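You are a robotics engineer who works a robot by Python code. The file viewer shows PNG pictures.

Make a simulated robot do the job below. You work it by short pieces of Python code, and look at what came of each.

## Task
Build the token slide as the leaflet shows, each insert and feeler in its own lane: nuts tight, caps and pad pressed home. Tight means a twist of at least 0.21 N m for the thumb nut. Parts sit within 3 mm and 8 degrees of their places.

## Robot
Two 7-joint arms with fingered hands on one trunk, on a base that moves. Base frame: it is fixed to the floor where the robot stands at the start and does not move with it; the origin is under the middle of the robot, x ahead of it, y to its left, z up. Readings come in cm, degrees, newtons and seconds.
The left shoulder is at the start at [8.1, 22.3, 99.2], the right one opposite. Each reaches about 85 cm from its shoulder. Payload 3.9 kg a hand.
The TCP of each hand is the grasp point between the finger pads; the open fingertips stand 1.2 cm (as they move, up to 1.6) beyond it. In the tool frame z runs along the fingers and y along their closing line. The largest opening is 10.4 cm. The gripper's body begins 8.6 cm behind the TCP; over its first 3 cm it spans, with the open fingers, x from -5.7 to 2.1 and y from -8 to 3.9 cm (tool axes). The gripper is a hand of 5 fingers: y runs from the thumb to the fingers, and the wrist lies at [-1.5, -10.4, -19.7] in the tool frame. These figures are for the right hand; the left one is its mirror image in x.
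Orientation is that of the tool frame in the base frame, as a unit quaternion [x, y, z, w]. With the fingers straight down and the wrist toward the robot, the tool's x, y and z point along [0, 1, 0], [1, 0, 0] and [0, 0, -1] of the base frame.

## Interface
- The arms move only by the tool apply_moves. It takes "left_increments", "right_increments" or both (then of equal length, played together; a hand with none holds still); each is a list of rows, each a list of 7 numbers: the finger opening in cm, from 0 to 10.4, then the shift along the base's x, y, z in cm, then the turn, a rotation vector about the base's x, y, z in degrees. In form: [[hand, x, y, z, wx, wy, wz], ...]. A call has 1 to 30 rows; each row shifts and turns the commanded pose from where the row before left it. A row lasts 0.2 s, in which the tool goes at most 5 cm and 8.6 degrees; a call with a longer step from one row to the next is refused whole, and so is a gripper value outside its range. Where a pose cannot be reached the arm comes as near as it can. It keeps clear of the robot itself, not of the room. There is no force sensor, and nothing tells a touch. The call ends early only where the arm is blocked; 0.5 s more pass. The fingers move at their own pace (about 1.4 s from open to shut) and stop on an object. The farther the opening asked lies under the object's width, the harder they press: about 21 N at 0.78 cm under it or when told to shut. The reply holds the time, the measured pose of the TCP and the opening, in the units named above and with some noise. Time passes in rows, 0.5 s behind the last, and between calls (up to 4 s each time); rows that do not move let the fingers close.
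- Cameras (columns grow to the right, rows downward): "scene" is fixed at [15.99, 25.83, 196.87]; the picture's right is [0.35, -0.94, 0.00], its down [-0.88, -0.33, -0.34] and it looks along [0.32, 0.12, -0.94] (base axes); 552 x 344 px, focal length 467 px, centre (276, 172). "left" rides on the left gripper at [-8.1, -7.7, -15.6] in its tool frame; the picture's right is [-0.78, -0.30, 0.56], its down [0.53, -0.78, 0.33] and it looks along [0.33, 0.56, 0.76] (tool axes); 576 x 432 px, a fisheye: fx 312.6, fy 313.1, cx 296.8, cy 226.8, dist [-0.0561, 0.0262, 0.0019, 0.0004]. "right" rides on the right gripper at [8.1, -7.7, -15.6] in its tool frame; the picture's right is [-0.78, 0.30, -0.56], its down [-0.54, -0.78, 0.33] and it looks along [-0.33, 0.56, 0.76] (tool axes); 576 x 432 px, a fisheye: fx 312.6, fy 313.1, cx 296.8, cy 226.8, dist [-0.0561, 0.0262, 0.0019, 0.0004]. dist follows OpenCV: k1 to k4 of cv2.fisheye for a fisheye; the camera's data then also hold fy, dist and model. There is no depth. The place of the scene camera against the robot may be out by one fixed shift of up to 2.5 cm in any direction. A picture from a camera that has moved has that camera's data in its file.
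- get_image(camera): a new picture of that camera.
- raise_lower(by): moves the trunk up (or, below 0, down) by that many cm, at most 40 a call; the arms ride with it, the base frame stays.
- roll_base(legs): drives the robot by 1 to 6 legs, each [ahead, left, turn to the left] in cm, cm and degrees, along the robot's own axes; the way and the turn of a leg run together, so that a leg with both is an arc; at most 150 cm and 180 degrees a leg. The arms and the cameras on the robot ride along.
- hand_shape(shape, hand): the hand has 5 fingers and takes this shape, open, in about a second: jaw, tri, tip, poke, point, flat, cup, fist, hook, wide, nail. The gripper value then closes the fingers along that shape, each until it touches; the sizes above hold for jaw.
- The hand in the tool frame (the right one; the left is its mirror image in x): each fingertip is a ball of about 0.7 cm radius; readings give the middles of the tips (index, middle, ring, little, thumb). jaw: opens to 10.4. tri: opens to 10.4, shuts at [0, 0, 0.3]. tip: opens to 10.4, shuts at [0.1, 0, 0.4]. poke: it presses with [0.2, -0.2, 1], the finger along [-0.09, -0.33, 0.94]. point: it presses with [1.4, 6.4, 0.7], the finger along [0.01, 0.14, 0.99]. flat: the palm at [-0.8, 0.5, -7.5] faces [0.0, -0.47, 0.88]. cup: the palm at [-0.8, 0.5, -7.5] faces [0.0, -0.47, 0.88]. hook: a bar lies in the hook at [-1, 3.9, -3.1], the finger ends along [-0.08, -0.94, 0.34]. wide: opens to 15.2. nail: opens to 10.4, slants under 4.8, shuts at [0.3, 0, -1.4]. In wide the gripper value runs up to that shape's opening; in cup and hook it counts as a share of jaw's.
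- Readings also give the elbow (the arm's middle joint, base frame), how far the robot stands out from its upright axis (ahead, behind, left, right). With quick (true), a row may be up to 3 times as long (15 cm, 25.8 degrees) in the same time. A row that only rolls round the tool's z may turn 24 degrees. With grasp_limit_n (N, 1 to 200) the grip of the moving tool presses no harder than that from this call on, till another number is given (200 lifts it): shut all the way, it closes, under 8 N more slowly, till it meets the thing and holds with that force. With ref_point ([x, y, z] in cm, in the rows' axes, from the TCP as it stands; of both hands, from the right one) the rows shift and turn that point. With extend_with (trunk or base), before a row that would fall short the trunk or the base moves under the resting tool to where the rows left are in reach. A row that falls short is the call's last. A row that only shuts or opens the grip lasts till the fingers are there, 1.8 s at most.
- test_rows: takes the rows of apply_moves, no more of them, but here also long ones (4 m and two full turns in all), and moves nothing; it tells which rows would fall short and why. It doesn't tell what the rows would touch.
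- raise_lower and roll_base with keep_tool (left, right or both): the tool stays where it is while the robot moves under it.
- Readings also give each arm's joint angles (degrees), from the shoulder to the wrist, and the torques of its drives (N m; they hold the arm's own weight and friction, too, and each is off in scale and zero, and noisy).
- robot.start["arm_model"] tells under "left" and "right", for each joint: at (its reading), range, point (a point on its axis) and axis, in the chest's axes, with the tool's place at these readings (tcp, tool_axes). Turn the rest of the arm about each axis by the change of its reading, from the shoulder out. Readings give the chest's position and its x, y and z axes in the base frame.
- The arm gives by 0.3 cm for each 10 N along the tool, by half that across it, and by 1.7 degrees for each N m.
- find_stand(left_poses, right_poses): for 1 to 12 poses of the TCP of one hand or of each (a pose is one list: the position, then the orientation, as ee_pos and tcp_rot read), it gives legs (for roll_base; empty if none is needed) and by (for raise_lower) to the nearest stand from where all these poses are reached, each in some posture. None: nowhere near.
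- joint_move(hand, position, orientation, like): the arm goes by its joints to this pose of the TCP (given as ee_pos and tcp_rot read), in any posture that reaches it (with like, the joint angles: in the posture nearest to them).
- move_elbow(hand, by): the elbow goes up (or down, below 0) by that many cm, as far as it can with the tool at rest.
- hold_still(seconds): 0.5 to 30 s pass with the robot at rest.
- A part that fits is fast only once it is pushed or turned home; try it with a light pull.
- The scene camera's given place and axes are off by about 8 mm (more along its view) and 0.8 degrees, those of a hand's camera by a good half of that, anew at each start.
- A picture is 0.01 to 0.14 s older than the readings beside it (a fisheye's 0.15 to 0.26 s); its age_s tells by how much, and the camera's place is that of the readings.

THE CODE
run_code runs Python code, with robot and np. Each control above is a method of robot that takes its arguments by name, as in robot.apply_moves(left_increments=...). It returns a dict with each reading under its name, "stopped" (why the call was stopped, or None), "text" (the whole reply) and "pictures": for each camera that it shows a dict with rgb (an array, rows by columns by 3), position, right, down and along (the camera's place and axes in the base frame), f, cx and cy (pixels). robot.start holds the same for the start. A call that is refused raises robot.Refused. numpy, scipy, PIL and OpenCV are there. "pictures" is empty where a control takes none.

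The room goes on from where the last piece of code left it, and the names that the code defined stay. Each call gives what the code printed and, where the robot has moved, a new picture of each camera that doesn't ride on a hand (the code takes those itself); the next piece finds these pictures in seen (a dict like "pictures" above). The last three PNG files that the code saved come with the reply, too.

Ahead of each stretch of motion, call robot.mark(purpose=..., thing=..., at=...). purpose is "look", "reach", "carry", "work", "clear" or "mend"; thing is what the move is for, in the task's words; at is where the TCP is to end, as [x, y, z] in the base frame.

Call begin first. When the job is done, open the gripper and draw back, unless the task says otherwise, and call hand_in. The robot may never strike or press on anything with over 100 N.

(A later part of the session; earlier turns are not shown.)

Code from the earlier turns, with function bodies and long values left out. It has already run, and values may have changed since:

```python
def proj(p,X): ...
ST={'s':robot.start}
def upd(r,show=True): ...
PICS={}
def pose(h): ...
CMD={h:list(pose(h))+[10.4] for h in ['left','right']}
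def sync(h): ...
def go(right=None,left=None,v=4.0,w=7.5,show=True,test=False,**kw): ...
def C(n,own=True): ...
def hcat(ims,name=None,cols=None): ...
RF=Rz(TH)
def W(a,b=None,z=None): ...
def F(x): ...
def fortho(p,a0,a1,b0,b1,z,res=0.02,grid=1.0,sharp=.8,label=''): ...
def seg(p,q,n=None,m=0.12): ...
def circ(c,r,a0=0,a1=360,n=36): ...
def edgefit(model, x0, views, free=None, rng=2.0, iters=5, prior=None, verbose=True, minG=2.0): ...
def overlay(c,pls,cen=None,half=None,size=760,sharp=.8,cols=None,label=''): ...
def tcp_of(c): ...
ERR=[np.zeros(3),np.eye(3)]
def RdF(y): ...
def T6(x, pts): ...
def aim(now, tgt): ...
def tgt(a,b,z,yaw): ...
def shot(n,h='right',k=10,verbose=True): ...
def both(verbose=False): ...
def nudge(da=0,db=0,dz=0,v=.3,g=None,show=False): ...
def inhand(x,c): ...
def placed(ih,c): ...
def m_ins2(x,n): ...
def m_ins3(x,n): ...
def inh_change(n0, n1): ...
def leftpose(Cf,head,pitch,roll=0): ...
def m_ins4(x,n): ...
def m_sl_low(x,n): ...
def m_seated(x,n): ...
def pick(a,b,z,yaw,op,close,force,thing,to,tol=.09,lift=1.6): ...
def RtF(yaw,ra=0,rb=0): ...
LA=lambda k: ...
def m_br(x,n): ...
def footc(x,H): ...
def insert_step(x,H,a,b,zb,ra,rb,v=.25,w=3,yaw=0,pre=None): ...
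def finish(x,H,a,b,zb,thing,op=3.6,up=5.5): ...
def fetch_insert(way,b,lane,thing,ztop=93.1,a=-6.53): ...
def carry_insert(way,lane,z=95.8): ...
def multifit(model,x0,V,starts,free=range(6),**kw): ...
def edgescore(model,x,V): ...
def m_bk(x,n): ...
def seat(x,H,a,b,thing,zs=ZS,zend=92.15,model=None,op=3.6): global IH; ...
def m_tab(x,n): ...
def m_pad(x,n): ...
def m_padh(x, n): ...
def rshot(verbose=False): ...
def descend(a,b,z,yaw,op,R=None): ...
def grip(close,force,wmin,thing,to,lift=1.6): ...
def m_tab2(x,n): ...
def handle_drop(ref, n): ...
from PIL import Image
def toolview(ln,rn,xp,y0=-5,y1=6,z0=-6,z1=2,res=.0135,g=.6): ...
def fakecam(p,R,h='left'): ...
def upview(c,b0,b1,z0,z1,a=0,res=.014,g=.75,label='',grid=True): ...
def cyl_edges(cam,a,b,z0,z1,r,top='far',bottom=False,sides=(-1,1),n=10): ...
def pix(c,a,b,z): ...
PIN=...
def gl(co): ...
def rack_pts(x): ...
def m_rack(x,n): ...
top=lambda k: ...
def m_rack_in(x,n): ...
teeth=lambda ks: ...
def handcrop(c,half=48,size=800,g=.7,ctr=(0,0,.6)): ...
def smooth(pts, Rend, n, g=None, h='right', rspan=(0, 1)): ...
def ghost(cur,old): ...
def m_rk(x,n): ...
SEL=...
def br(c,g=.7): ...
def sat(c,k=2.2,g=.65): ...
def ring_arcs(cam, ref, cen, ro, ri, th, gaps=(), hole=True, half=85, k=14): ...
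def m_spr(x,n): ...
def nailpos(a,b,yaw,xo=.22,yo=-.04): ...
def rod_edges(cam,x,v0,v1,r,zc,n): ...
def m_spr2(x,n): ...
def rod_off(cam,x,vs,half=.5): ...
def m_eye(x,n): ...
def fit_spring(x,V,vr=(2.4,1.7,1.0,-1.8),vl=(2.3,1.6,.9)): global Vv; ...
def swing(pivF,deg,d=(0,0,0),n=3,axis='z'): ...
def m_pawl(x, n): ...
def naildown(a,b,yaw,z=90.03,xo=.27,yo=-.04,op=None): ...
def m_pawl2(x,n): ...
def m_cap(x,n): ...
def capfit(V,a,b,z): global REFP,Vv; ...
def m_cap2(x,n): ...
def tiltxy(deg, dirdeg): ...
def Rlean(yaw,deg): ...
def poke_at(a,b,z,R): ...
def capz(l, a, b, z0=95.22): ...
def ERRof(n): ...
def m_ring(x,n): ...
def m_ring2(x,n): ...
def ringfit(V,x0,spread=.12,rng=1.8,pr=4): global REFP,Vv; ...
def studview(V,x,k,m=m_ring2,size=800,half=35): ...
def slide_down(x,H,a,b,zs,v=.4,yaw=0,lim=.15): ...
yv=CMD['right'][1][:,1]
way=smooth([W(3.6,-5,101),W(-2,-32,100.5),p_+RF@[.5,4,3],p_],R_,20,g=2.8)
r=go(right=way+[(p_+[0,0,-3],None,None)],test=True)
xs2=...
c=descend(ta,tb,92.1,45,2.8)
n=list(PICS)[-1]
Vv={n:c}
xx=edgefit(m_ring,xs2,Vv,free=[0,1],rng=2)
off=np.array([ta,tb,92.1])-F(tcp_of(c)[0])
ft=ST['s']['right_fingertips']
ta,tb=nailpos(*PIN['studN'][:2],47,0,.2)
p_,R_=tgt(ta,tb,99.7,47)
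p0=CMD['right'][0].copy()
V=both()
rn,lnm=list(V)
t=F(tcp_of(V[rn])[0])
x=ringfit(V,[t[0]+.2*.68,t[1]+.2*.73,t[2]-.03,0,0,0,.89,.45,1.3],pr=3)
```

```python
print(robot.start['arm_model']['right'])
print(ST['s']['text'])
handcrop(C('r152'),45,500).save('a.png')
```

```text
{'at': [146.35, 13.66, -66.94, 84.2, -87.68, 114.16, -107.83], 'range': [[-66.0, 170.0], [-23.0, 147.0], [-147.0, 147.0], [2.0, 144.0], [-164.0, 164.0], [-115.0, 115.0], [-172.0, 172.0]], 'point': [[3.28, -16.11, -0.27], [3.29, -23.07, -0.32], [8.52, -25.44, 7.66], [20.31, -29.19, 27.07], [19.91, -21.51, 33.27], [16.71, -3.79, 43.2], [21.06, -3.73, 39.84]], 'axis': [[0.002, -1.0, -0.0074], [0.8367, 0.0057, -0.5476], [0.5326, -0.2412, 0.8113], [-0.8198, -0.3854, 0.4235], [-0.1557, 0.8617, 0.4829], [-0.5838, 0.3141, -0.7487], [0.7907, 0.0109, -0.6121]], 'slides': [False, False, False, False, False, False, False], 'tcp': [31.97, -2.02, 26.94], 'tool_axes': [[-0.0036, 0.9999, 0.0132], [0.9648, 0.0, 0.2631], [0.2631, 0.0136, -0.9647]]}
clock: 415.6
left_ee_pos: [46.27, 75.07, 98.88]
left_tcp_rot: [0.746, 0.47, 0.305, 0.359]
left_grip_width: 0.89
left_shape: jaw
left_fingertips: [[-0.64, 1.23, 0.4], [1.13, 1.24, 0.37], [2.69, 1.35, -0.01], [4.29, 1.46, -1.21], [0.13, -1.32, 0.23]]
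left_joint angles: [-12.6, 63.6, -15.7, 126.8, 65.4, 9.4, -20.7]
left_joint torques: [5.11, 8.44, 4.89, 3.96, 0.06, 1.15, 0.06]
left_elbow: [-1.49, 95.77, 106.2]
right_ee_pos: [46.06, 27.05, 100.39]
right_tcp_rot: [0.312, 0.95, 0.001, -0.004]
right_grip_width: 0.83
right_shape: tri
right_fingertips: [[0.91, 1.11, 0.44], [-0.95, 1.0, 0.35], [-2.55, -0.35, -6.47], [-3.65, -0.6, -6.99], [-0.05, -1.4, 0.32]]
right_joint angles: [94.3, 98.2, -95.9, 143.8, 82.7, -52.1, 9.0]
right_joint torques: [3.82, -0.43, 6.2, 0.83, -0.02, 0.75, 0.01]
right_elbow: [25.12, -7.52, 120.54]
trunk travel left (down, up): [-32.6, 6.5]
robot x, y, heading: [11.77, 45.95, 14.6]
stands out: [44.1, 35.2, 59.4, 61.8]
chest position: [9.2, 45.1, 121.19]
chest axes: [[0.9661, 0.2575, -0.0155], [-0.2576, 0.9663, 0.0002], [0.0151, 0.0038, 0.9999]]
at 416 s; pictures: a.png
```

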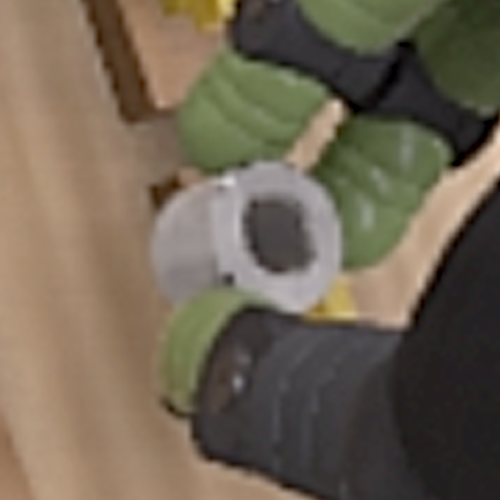

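```python
_go0=go
def go(right=None,left=None,test=False,**kw):
    if test: return _go0(right=right,left=left,test=True,**kw)
    r=_go0(right=right,left=left,**kw)
    for h,w_ in (('right',right),('left',left)):
        if w_ and np.linalg.norm(pose(h)[0]-CMD[h][0])>2.0:
            print(r['text'][:600]); sync(h); raise RuntimeError('fell short')
    return r
def okgo(way,**kw):
    import io,contextlib
    with contextlib.redirect_stdout(io.StringIO()): r=go(right=way,test=True,**{k:v for k,v in kw.items() if k in('v','w')})
    if 'every row is in reach' not in r['text']: print(r['text']); raise RuntimeError('not in reach')
    return go(right=way,**kw)
sync('right'); CMD['right'][0]=CMD['right'][0]-[0,0,.2]; CMD['right'][2]=0.0
ERR[0],ERR[1]=ERRof('r145')
ta,tb=nailpos(*PIN['studN'][:2],50,0,.2)
p_,R_=tgt(ta,tb,99.9,50)
okgo(smooth([W(-1.5,-32,100.8),W(1,-20,101),p_+RF@[1,-3.5,1.0],p_],R_,16))
V=both(); rn,lnm=list(V); print(ST['s']['right_fingertips']); SIDES=(-1,1)
t=F(tcp_of(V[rn])[0]); x=ringfit(V,[t[0]+.2*.68,t[1]+.2*.73,t[2]-.03,0,0,0,.89,.45,1.3],pr=3)
studview(V,x,'studN',half=45)
```

```text
right t 419.9 pos [42.98 62.85 99.77] err [0.09 0.09 0.07] roterr [-0.44  0.   -0.36] w 0.91 q [ 90.  16. -94. 120.  54. -71.  69.] elb [ 52.  26. 122.]
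pic 153 lm 231 153 tcp(F) [-3.92 -1.5  99.78] seen-cmd [0.07 0.07 0.07] w 0.91
[[0.91, 1.11, 0.44], [-0.95, 1.0, 0.35], [-2.64, -0.35, -6.45], [-3.65, -0.6, -6.99], [-0.05, -1.4, 0.32]]
best 0.52 [-3.82 -1.43 99.67  0.   -5.83  0.34]
fit [-3.79 -1.42 99.64  0.   -6.58  3.1   0.89  0.45  1.3 ] sd [0.01 0.01 0.01 0.96 0.82] rms 0.39
foot [-3.87 -1.57 98.35]
at 420 s; pictures: scene, a.png
```

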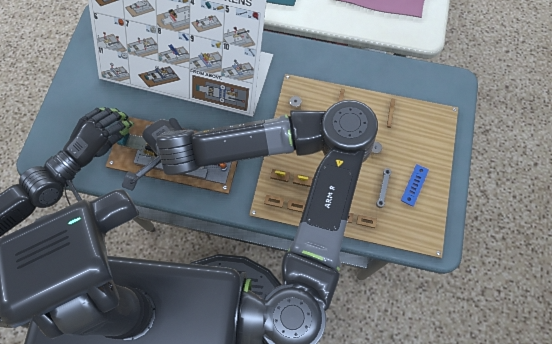

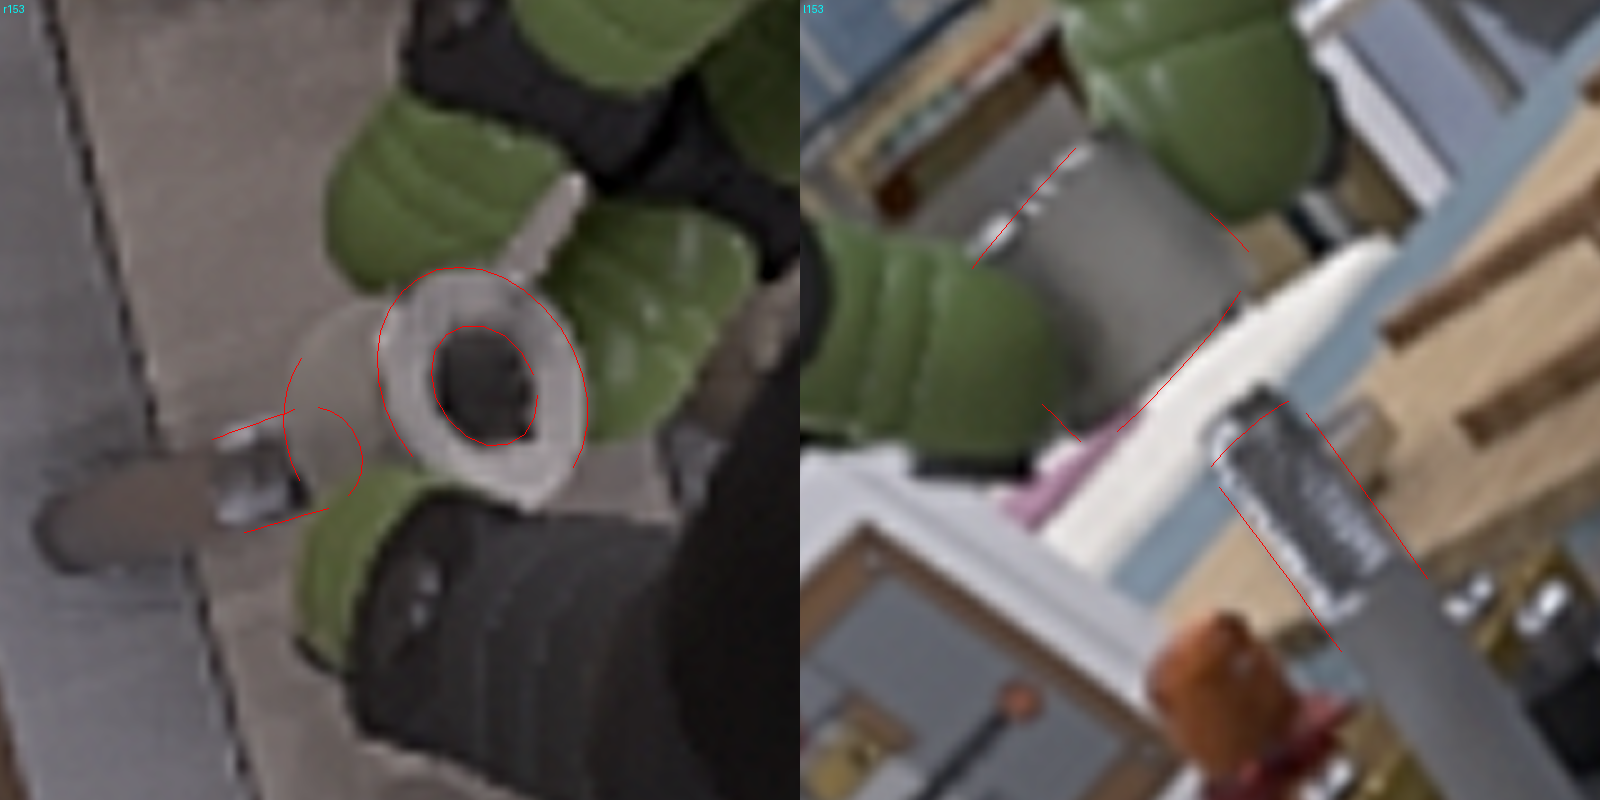

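```python
IH=inhand(x,V[rn])
V,x=insert_step(x,1.3,*PIN['studN'][:2],97.9,0,0,v=.15); rn,lnm=list(V)
x2=ringfit(V,x,0,pr=2); studview(V,x2,'studN',size=700,half=45)
```

```text
pic 154 lm 229 153 tcp(F) [-4.15 -1.71 99.34] seen-cmd [ 0.07 -0.01  0.09] w 0.91
foot [-4.01 -1.61 97.92] angles [-0.24  0.13 -0.08]
best 0.55 [-4.01 -1.62 99.22 -0.24  3.4  -0.5 ]
fit [-4.01 -1.63 99.22 -0.24  3.6  -0.41  0.89  0.45  1.3 ] sd [0.01 0.01 0.01 0.79 0.7 ] rms 0.35
foot [-4.   -1.55 97.92]
at 422 s; pictures: scene, a.png
```

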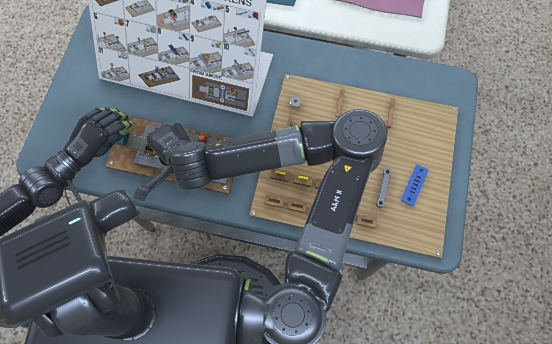

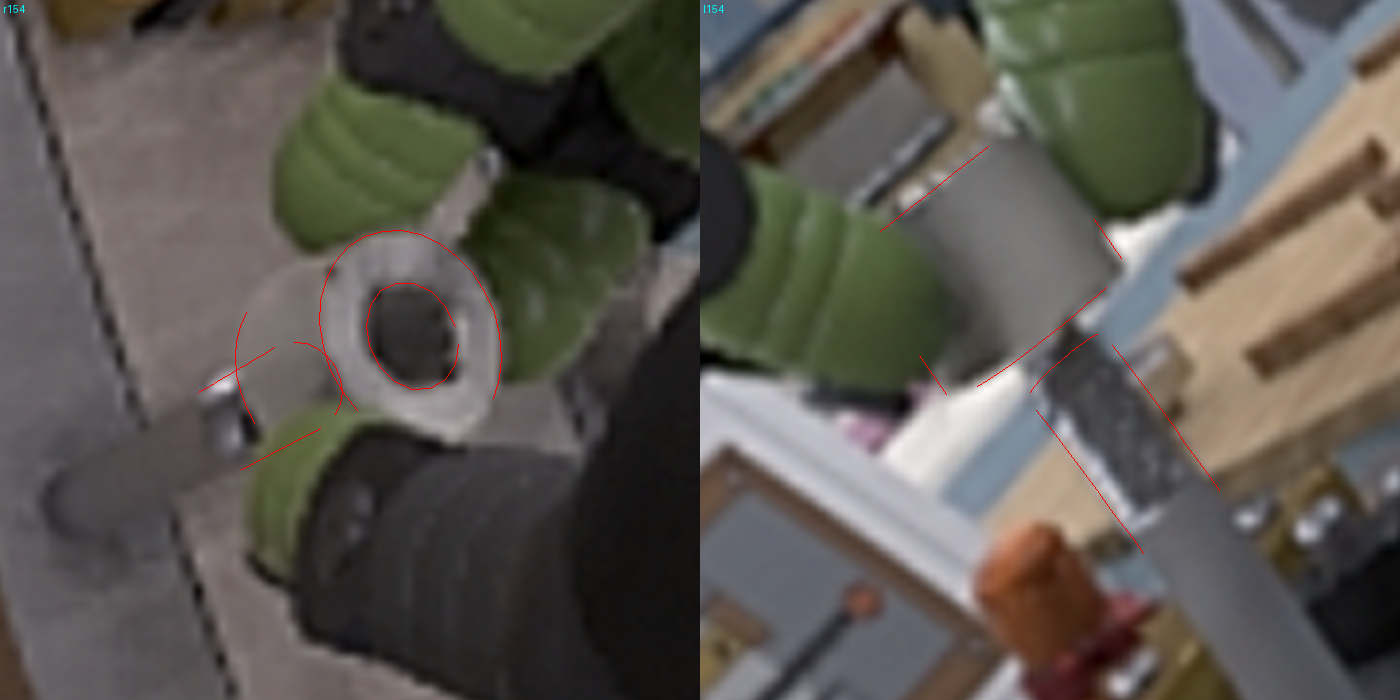

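```python
x=.35*x+.65*x2; IH=inhand(x,V[rn])
robot.mark(purpose='work',thing='spacer onto the near stud',at=list(map(float,W(-4.15,-1.65,94.6))))
l0=(RF.T@ERR[0])[2]
V,x=insert_step(x,1.3,-4.02,-1.53,97.25,0,0,v=.16,pre=.62); print(ST['s']['right_joint torques'])
if (RF.T@ERR[0])[2]-l0<.13: V,x=slide_down(x,1.3,-4.02,-1.54,[96.0,93.25],v=.45)
Vv=V; REFP=list(x); studview(V,x,'studN',size=700,half=55)
```

```text
pic 155 lm 214 148 tcp(F) [-4.17 -1.63 98.63] seen-cmd [ 0.06 -0.02  0.05] w 0.91
foot [-4.04 -1.54 97.21] angles [0.26 0.15 0.25]
[13.74, -0.55, 7.68, 1.31, -0.7, 0.27, 0.0]
pic 156 lm 218 144 tcp(F) [-4.12 -1.65 97.42] seen-cmd [ 0.1  -0.05  0.04] w 0.91
foot [-3.97 -1.58 95.99] angles [-0.21 -0.33 -0.35]
[13.63, -0.81, 7.73, 1.47, -0.72, 0.23, 0.0]
pic 157 lm 203 138 tcp(F) [-4.16 -1.64 94.64] seen-cmd [ 0.09 -0.07  0.01] w 0.92
foot [-4.03 -1.57 93.22] angles [-0.24 -0.08  0.15]
[12.95, -1.55, 7.2, 2.76, -0.27, 0.41, 0.01]
at 428 s; pictures: scene, a.png
```

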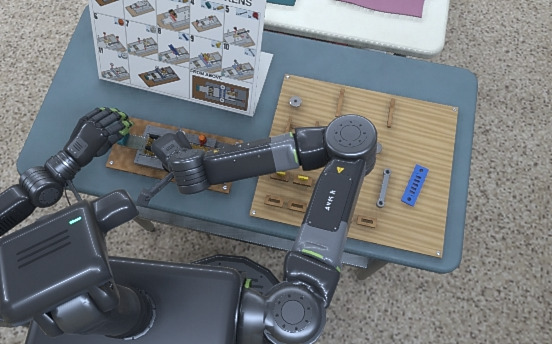

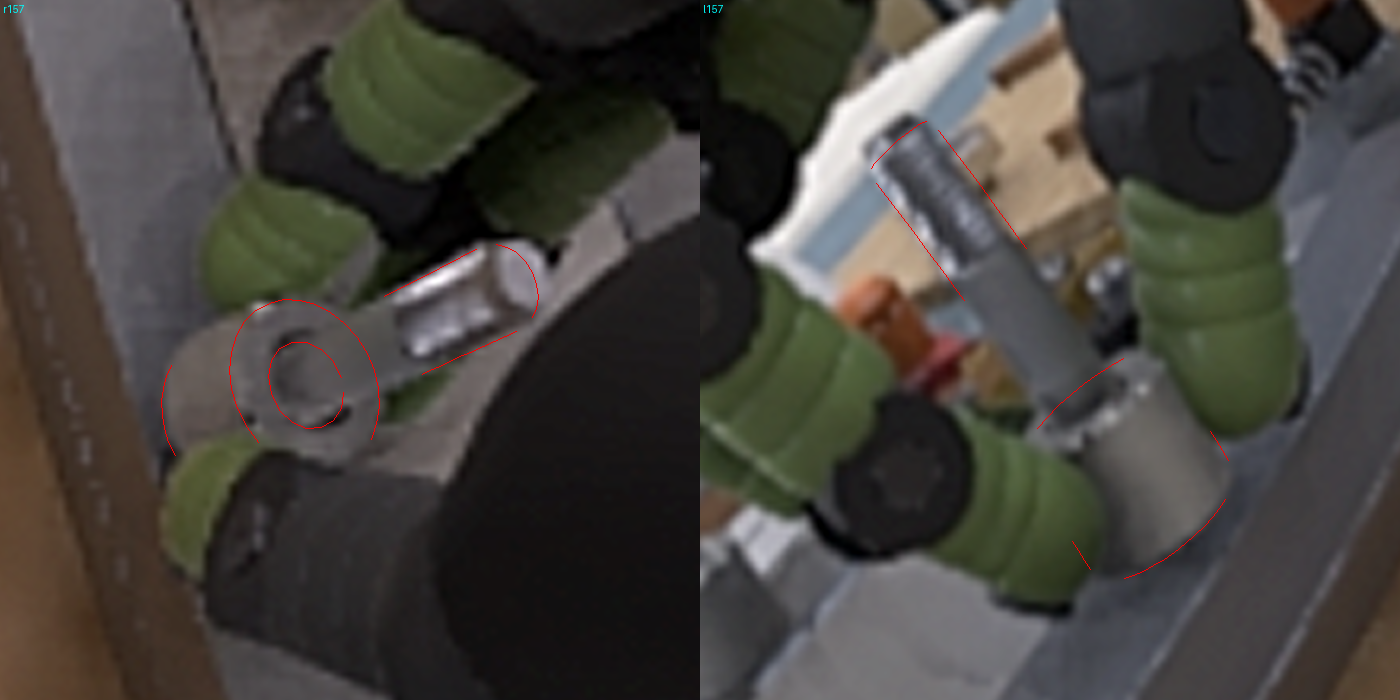

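```python
robot.mark(purpose='clear',thing='spacer on the near stud',at=list(map(float,W(-3.5,-3,100.5))))
p0=CMD['right'][0]+[0,0,-.1]
go(right=[(p0,None,1.4),(None,None,2.0),(None,None,2.5),(p0+[0,0,.6],None,2.8),(p0+[0,0,1.8],None,2.8),(p0+[0,0,5.3],None,2.8,1.9),(tgt(-3,-5,101,55)[0],RdF(55),2.8,2.5)],show=False)
V=both(); rn,lnm=list(V)
for n in ['r4','r5','r95','r96','r98','r150','r151','r47','r62']:
    c=C(n); print(n,np.round(proj(c,W([[8.76,-59.35,91.3],[1,-57.5,91.3]]))).tolist())
hcat([fortho(C(n),-1.5,11.5,-62.5,-54.5,91.3,res=.018,label=n) for n in ['r4','r5','r95','r96']],'a.png')
upview(V[lnm],-8,6,92,99,0,.009).save('b.png')
```

```text
pic 158 lm 276 173 tcp(F) [ -3.08  -4.92 101.11] seen-cmd [0.01 0.   0.12] w 2.74
r4 [[344.0, 311.0], [319.0, 361.0]]
r5 [[242.0, 399.0], [201.0, 456.0]]
r95 [[212.0, 353.0], [100.0, 428.0]]
r96 [[221.0, 350.0], [92.0, 436.0]]
r98 [[213.0, 349.0], [94.0, 427.0]]
r150 [[394.0, 258.0], [340.0, 260.0]]
r151 [[415.0, 247.0], [363.0, 247.0]]
r47 [[354.0, 458.0], [295.0, 428.0]]
r62 [[174.0, 470.0], [110.0, 540.0]]
at 432 s; pictures: scene, a.png, b.png
```

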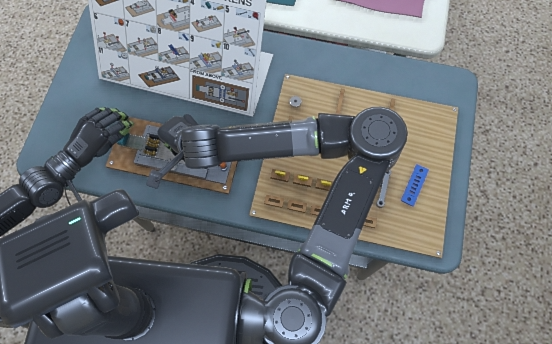

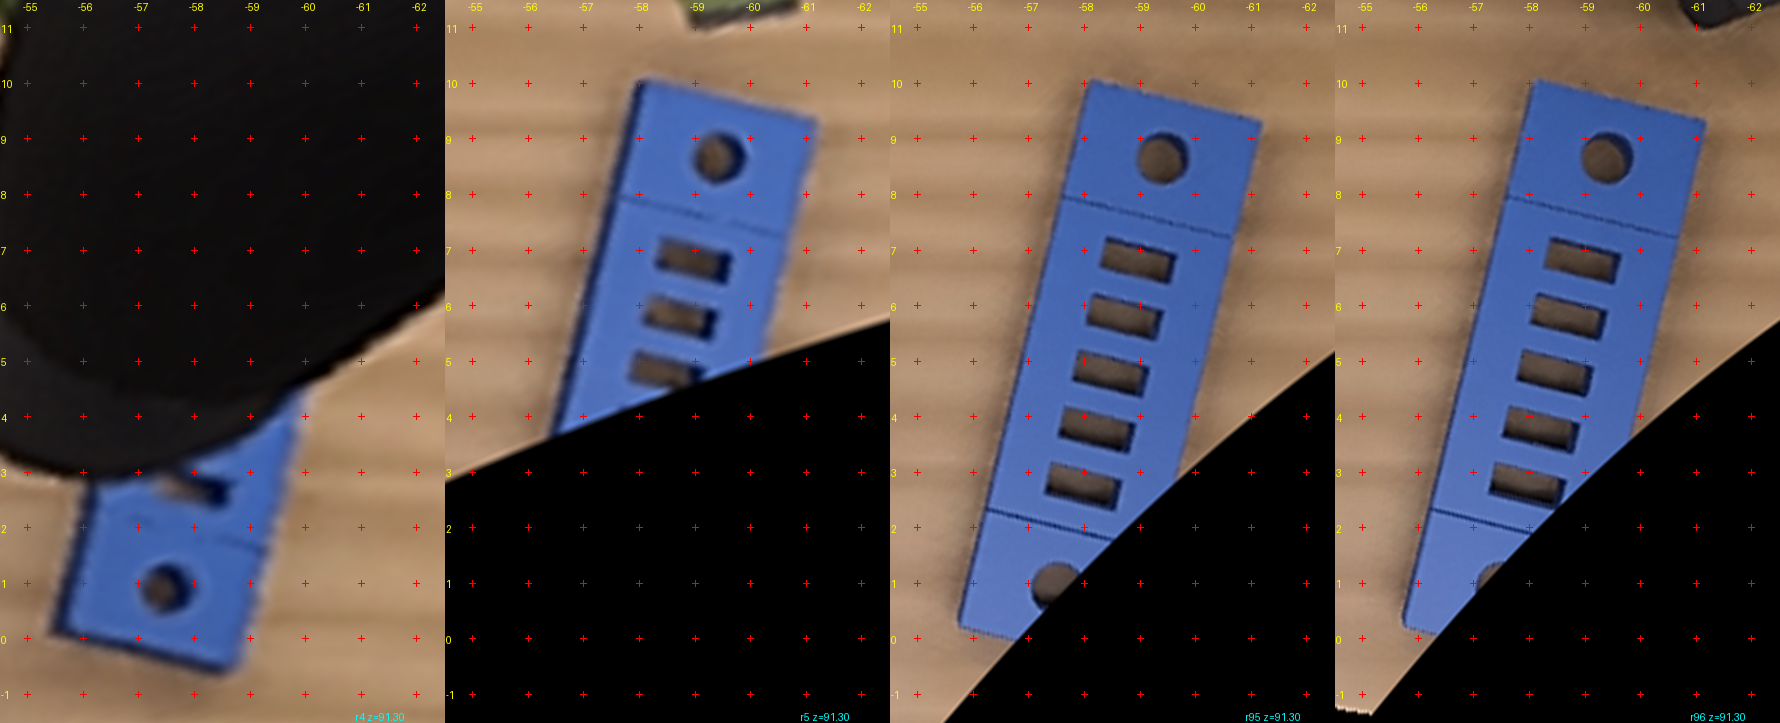

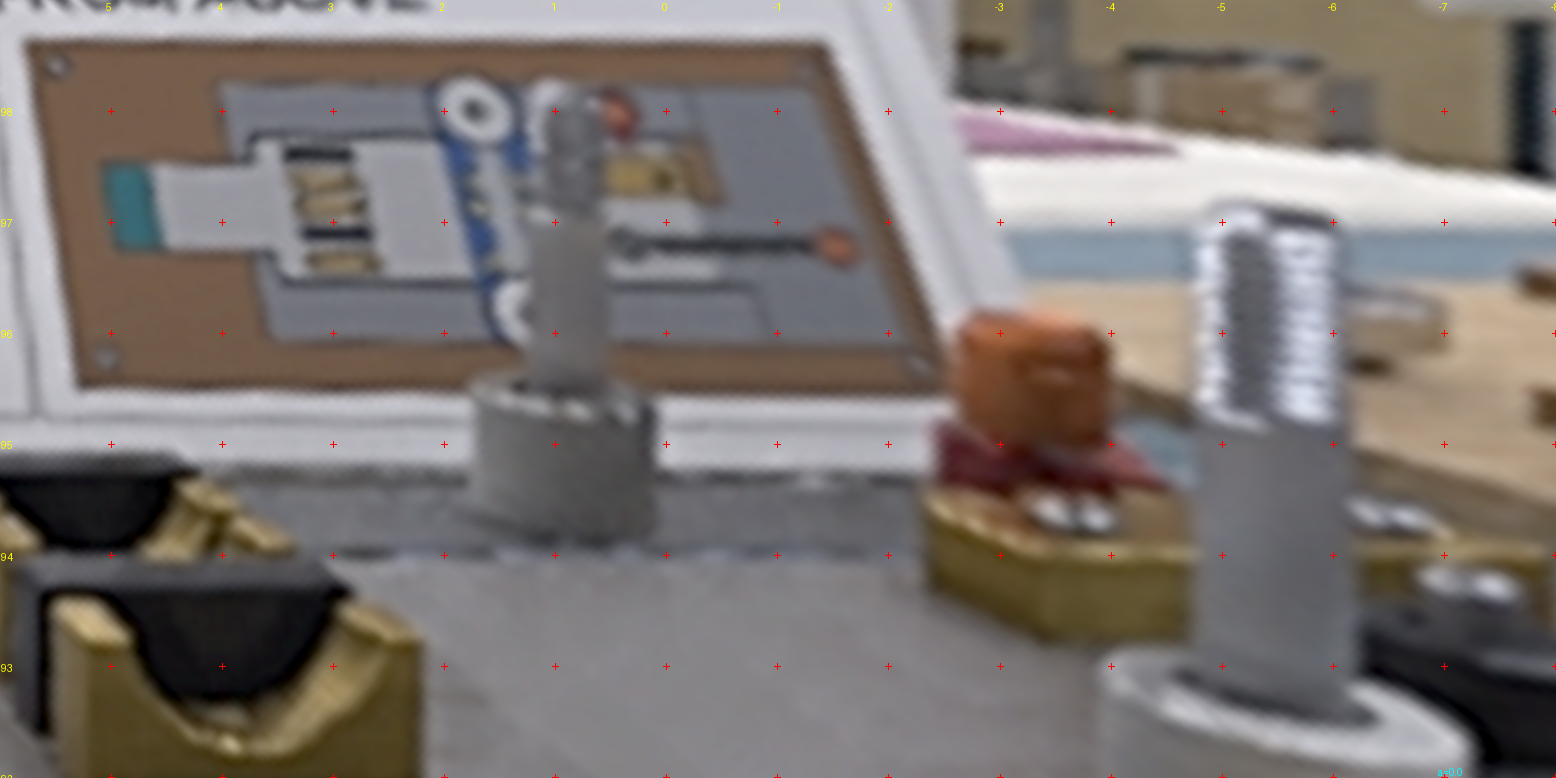

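```python
def plate_pts(x):
    hl,hw,hr,th,sl,sw=x[6:12]; E={}
    for s in (-1,1):
        for z,t in ((0,''),(-th,'B')):
            E['side%s%+d'%(t,s)]=seg((-hl,s*hw,z),(hl,s*hw,z),40,.15); E['end%s%+d'%(t,s)]=seg((s*hl,-hw,z),(s*hl,hw,z),14,.15)
        E['hole%+d'%s]=circ((4.0*s,0,0),hr,0,340,16)
        for q in (-1,1): E['v%+d%+d'%(s,q)]=seg((s*hl,q*hw,0),(s*hl,q*hw,-th),4,.08)
    for k in range(1,6):
        a=(3-k)*1.05
        for s in (-1,1):
            E['s%d%+d'%(k,s)]=seg((a+s*sw,-sl,0),(a+s*sw,sl,0),6,.12); E['e%d%+d'%(k,s)]=seg((a-sw,s*sl,0),(a+sw,s*sl,0),3,.12)
    return E
def m_plate(x,n):
    E=plate_pts(x); return [T6(x,E[q] if isinstance(q,str) else E[q[0]][q[1]]) for q in SEL[n]]
slots=lambda ks:['%s%d%+d'%(t,k,s) for k in ks for s in (-1,1) for t in 'se']
SEL={'r95':['hole+1','end+1','side+1',('side-1',slice(16,None))]+slots(range(1,6)),'r96':['hole+1','end+1','side+1',('side-1',slice(20,None))]+slots(range(1,5)),
     'r5':['hole+1','end+1',('sideB+1',slice(16,None)),('side-1',slice(24,None))],'r4':['hole-1',('sideB+1',slice(0,10)),('side-1',slice(0,16)),'end-1']}
Vv={n:C(n) for n in SEL}
xp=edgefit(m_plate,[4.8,-58.47,91.3,-13.4,0,0,5.05,1.6,.47,.52,.68,.29],Vv,free=[0,1,2,3,6,7,8,9,10,11],rng=1.5)
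ims=[overlay(Vv[n],m_plate(xp,n),size=440,label=n) for n in Vv]
yw=xp[3]+90; ta,tb=nailpos(xp[0],xp[1],yw,.22,-.04)
robot.mark(purpose='reach',thing='blue plate',at=list(map(float,W(ta,tb,90.1))))
r=robot.hand_shape(shape='nail',hand='right'); upd(r,False); CMD['right'][2]=10.4
p_,R_=tgt(ta,tb,92.5,yw)
okgo(smooth([W(3,-26,101),p_+RF@[0,5,4],p_],R_,19,g=4.2))
c=rshot(); n=list(PICS)[-1]; print(ST['s']['right_fingertips']); SEL[n]=['hole-1','hole+1','end-1','side+1','side-1']+slots(range(1,6))
hcat(ims,'a.png'); hcat([overlay(c,m_plate(xp,n),size=800,label=n),Image.fromarray(c['rgb']).resize((864,648))],'b.png')
```

```text
fit [  4.78 -58.47  91.28 -13.55   0.     0.     5.08   1.59   0.47   0.48   0.66   0.29] sd [0.   0.01 0.02 0.05 0.01 0.   0.01 0.03 0.   0.  ] rms 0.21
right t 437.8 pos [59.66  7.61 92.47] err [0.1  0.01 0.09] roterr [-0.41  0.   -0.08] w 4.38 q [ 76.  86. -92.  81. 130. -67. -88.] elb [ 31.  -6. 121.]
r159 lm 171 tcp [  5.03 -58.5   92.5 ] seen-cmd [ 0.03 -0.02  0.13] w 4.38
[[0.1, 2.9, -1.34], [-0.93, -0.43, -4.65], [-2.55, -0.74, -5.52], [-3.66, -0.72, -6.11], [0.1, -2.91, -1.43]]
at 438 s; pictures: scene, a.png, b.png
```

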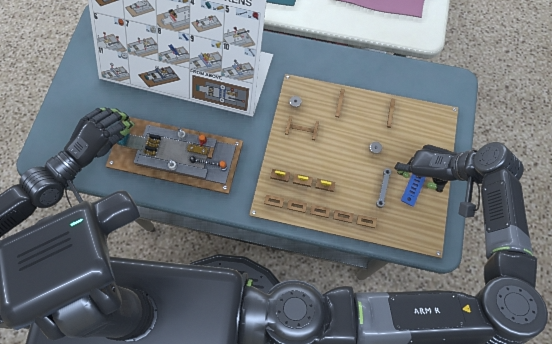

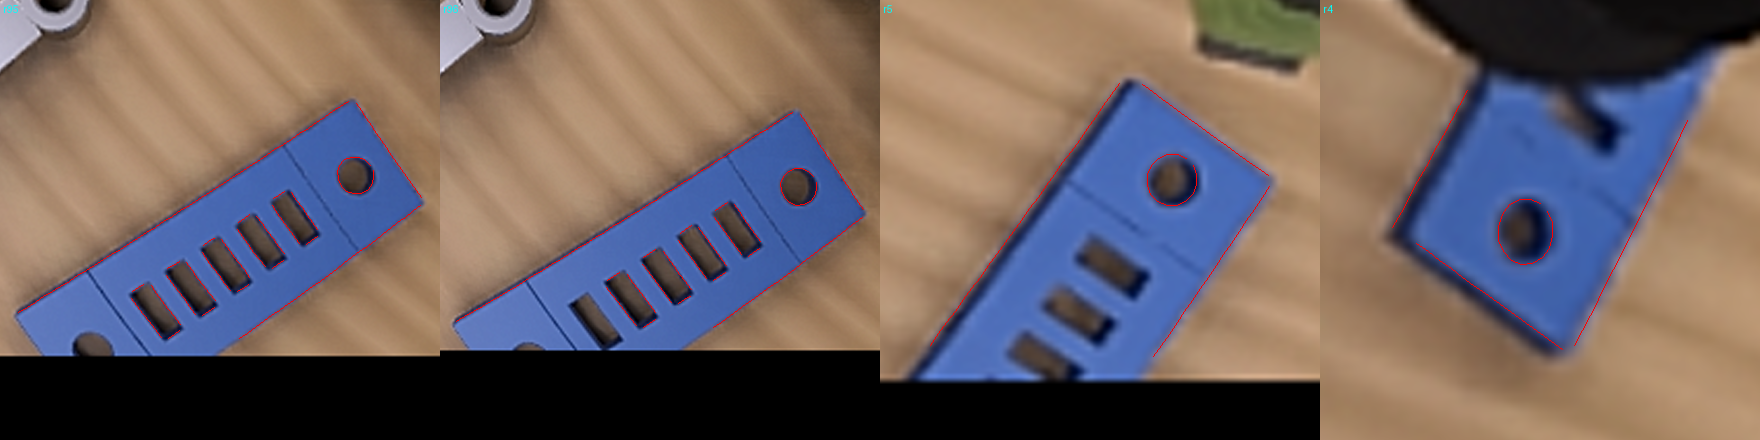

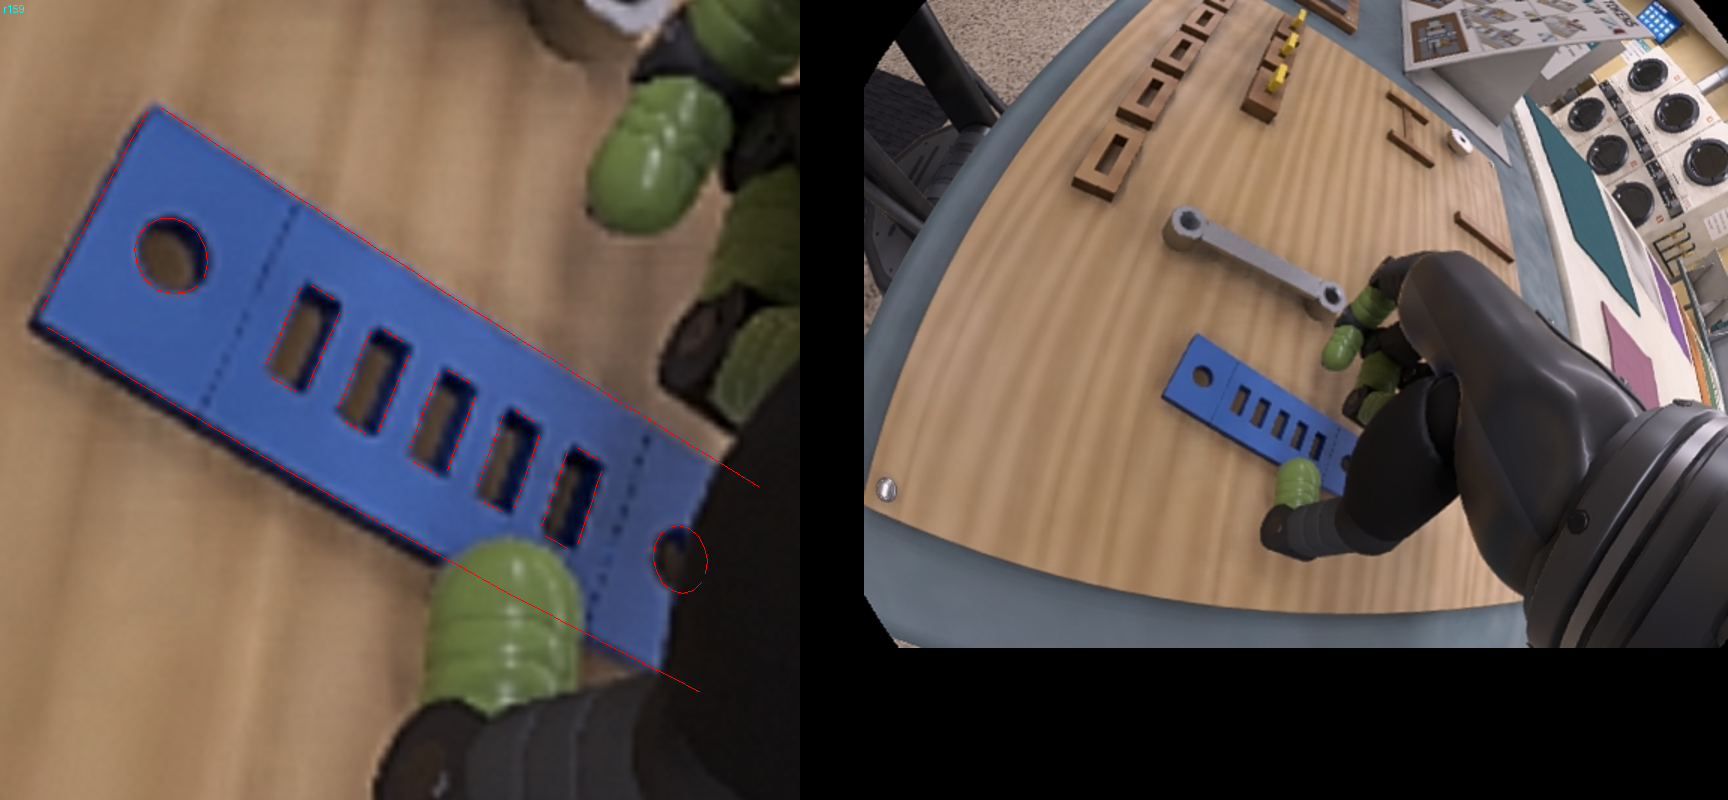

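```python
c=naildown(xp[0],xp[1],yw,z=90.06,xo=.13,yo=0); n=list(PICS)[-1]; SEL[n]=SEL['r159']; print(ST['s']['right_joint torques'],PICS['r159']['st']['right_joint torques'])
hcat([overlay(c,m_plate(xp,n),size=800,label=n)],'b.png')
```

```text
r160 lm 125 tcp [  4.9  -58.37  90.12] seen-cmd [0.03 0.1  0.18] w 4.3
 off [-0.01  0.12  0.06] [0.05, 2.82, -1.4] [0.1, -2.91, -1.43]
[7.48, 4.94, 6.72, 0.34, 0.47, -0.06, -0.04] [7.76, 3.63, 7.67, 0.64, 0.77, 0.02, -0.01]
at 440 s; pictures: scene, b.png
```

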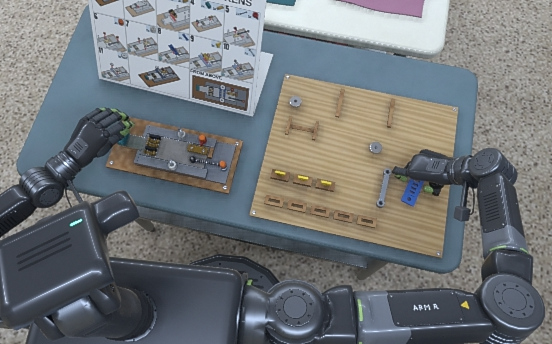

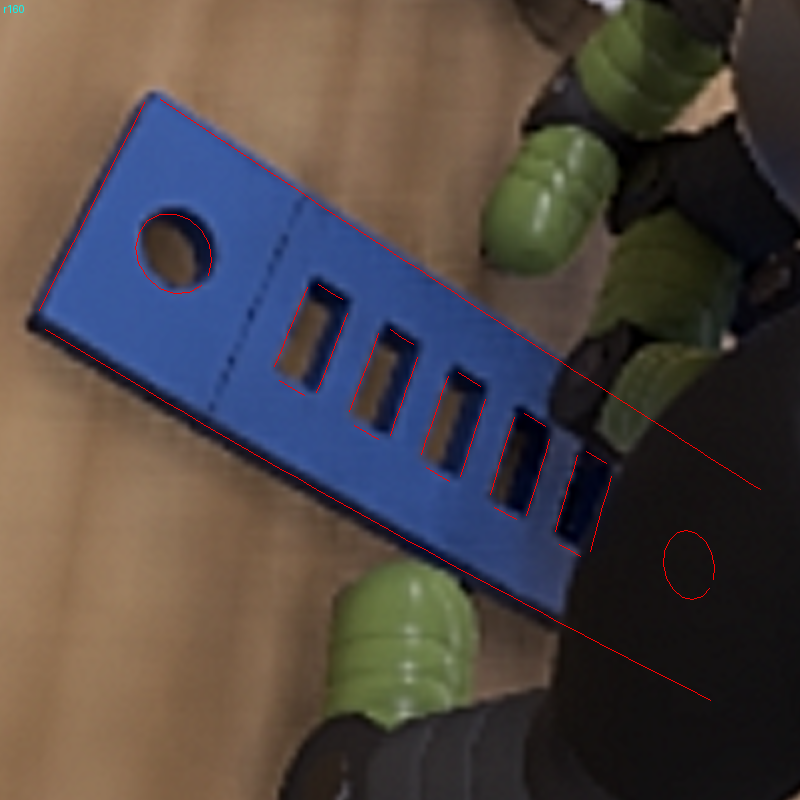

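```python
nudge(0,-.08,-.17,v=.3)
go(right=[(None,None,0.0)],grasp_limit_n=5,show=False); print('closed',ST['s']['right_grip_width'],ST['s']['right_fingertips'])
robot.mark(purpose='carry',thing='blue plate',at=list(map(float,W(0.1,-1.53,94.3))))
nudge(0,0,1.7,v=.8)
c=rshot(); n=list(PICS)[-1]; print(ST['s']['right_fingertips'])
SEL[n]=['hole-1','end-1',('side+1',slice(0,17)),('sideB-1',slice(0,14)),('side-1',slice(0,14))]+slots([3,4,5]); Vv={n:c}
x0=xp.copy(); x0[2]+=1.5
x=multifit(m_plate,x0,Vv,[np.array([0,db,0,dy,0,0]) for db in (-.15,0,.15) for dy in (-2,0,2)],rng=2.0,prior=[.5,.5,.15,10,5,5]+[1]*6)
hcat([overlay(c,m_plate(x,n),size=800,half=90,label=n)],'b.png')
```

```text
closed 2.88 [[0.14, 2.03, -1.36], [-0.86, -0.41, -4.82], [-2.49, -0.71, -5.56], [-3.55, -0.84, -6.3], [0.22, -2.24, -1.5]]
r161 lm 146 tcp [  4.89 -58.57  91.58] seen-cmd [ 0.01 -0.01  0.12] w 2.75
[[0.3, 2.02, -1.38], [-0.96, -0.31, -5.75], [-2.45, -0.6, -6.29], [-3.71, -0.57, -6.97], [0.21, -2.16, -1.5]]
best 0.6 [  4.69 -58.54  92.74 -13.14  -1.83  -0.06]
at 443 s; pictures: scene, b.png
```

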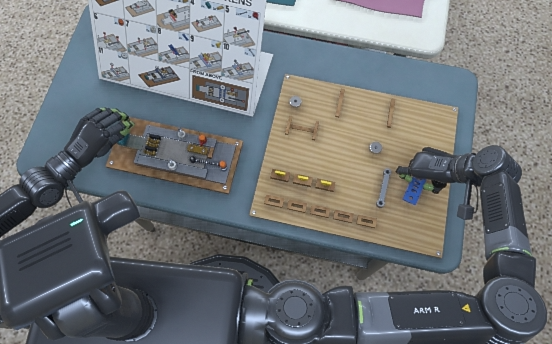

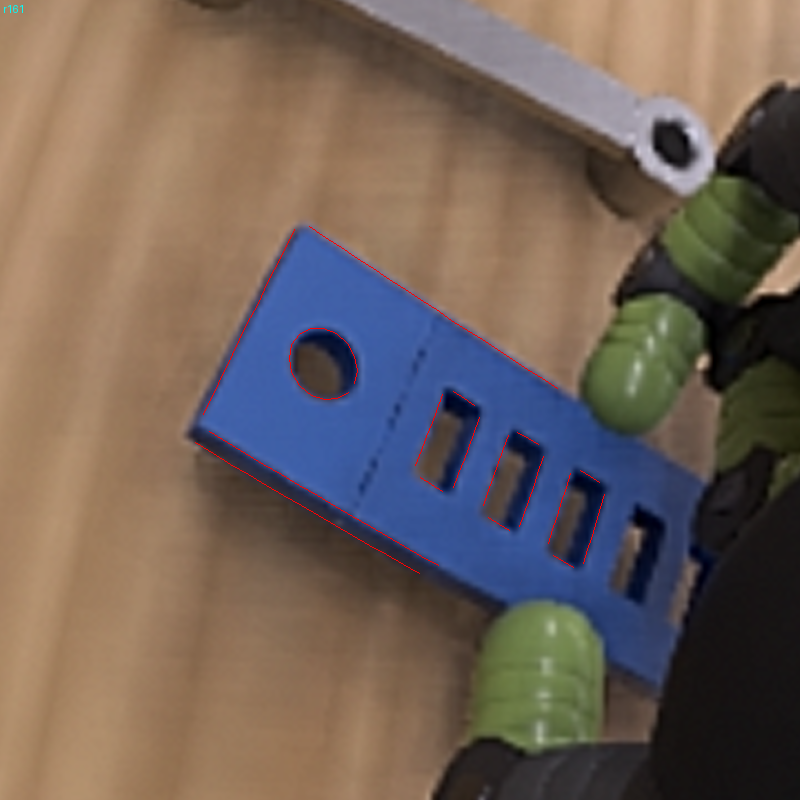

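```python
IH=inhand(x,c)
t6=[0,-1.535,99.05,0,0,0]; p_,R_=aim(x,t6); p0=CMD['right'][0].copy()
okgo(smooth([p0+RF@[0,2,3.5],W(3.5,-30,99.3),p_+RF@[.3,-4,1.1],p_],R_,26,rspan=(.1,.9)))
V=both(); rn,lnm=list(V); print(ST['s']['right_fingertips']); x=np.r_[placed(IH,V[rn]),x[6:]]
SEL[rn]=['hole-1','end-1',('side+1',slice(0,17)),('sideB-1',slice(0,14)),('side-1',slice(0,14))]+slots([3,4,5])
SEL[lnm]=['endB-1','end-1',('sideB+1',slice(0,14)),('side+1',slice(0,14)),('sideB+1',slice(32,None)),'v-1-1','v+1+1']
Vv=V; hcat([overlay(br(V[n],.85),m_plate(x,n),size=850,half=95,label=n) for n in V],'b.png')
```

```text
right t 449.1 pos [47.17 63.42 97.83] err [0.16 0.   0.06] roterr [-0.34 -0.23 -0.3 ] w 2.75 q [ 86.  22. -93. 104.  85. -48.  -0.] elb [ 52.  22. 120.]
pic 162 lm 129 104 tcp(F) [ 0.17 -1.63 97.89] seen-cmd [-0.01 -0.16  0.12] w 2.75
[[0.3, 2.02, -1.38], [-0.96, -0.31, -5.75], [-2.45, -0.6, -6.29], [-3.71, -0.57, -6.97], [0.21, -2.16, -1.5]]
at 450 s; pictures: scene, b.png
```

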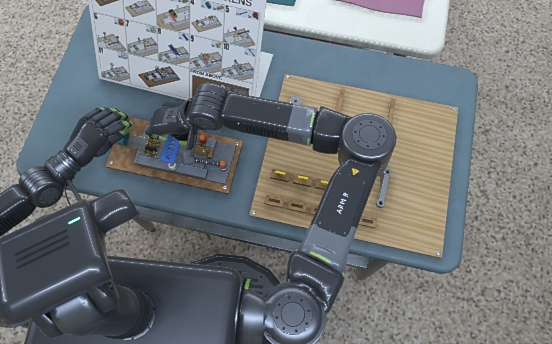

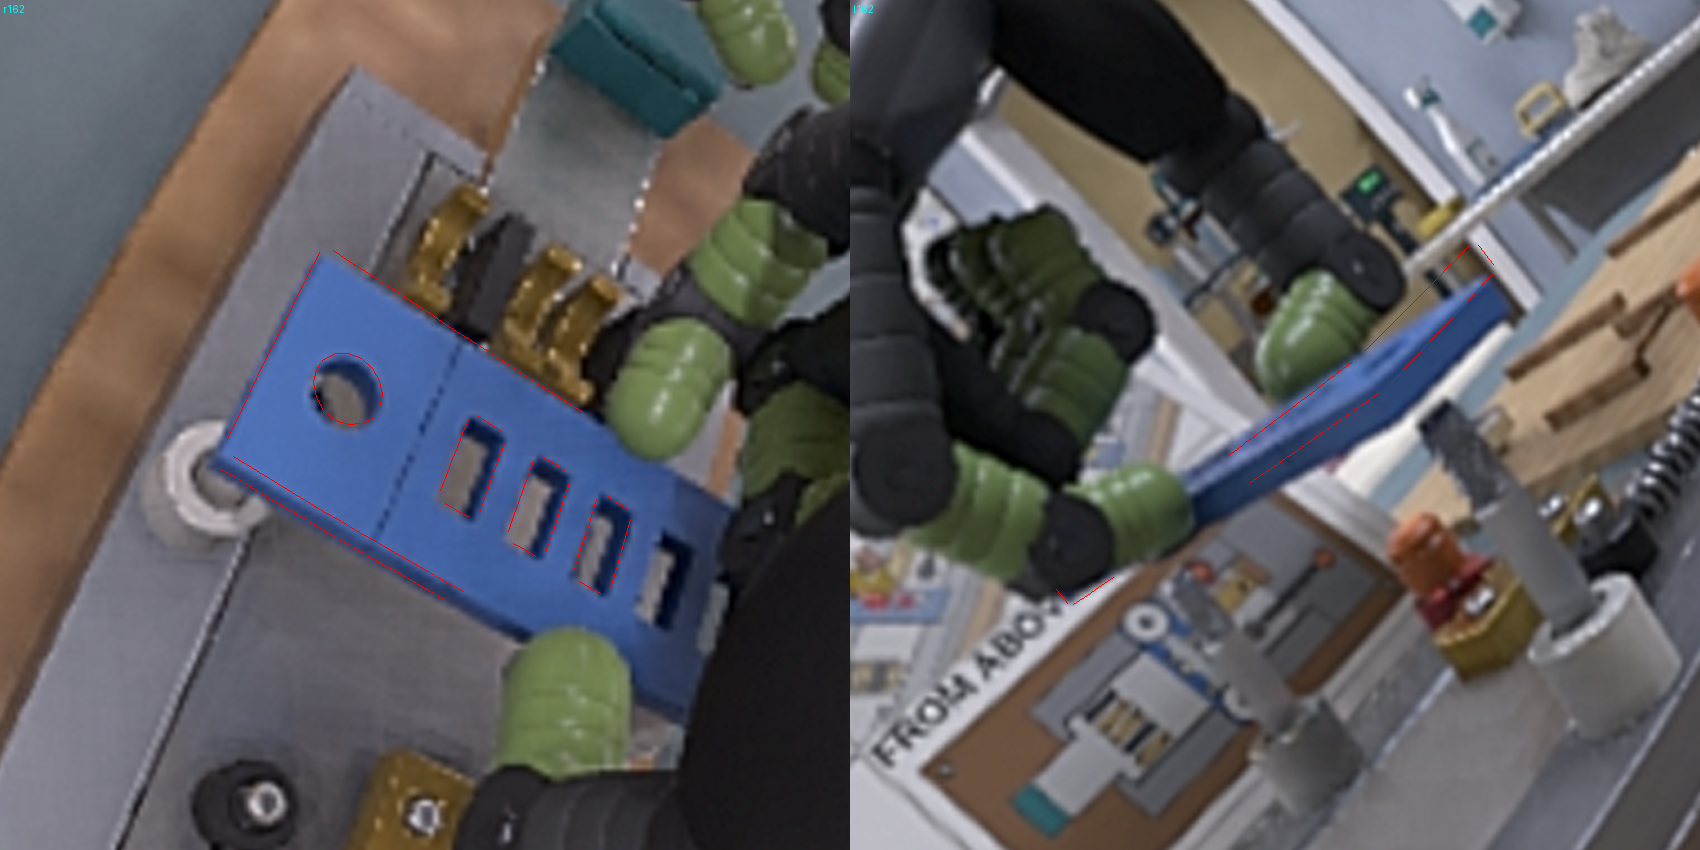

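```python
SEL[lnm]=['endB-1','end-1',('sideB+1',slice(0,14)),('side+1',slice(0,14)),'v-1-1',('side-1',slice(2,14))]
st=[np.array([0,0,dz,0,ra,rb]) for dz in (-.15,0) for ra in (0,3) for rb in (-2,-4,-6)]
x2=multifit(m_plate,x,V,st,rng=2.2,prior=[.5,.5,.5,10,10,10]+[1]*6)
x2=edgefit(m_plate,x2,V,free=range(6),rng=1.3,prior=[.5,.5,.5,10,10,10]+[1]*6)
hcat([overlay(br(V[n],.85),m_plate(x2,n),size=850,half=75,label=n) for n in V],'b.png'); print(F(T6(x2,[[4,0,-.5],[-4,0,-.5]])))
```

```text
best 0.57 [ 0.05 -1.63 98.94 -0.85  1.67 -3.52]
fit [ 0.05 -1.63 98.93 -0.89  1.69 -3.43  5.08  1.59  0.47  0.48  0.66  0.29] sd [0.01 0.01 0.02 0.22 0.25 0.23] rms 0.35
[[ 4.07 -1.68 98.67]
 [-3.91 -1.55 98.19]]
at 450 s; pictures: b.png
```

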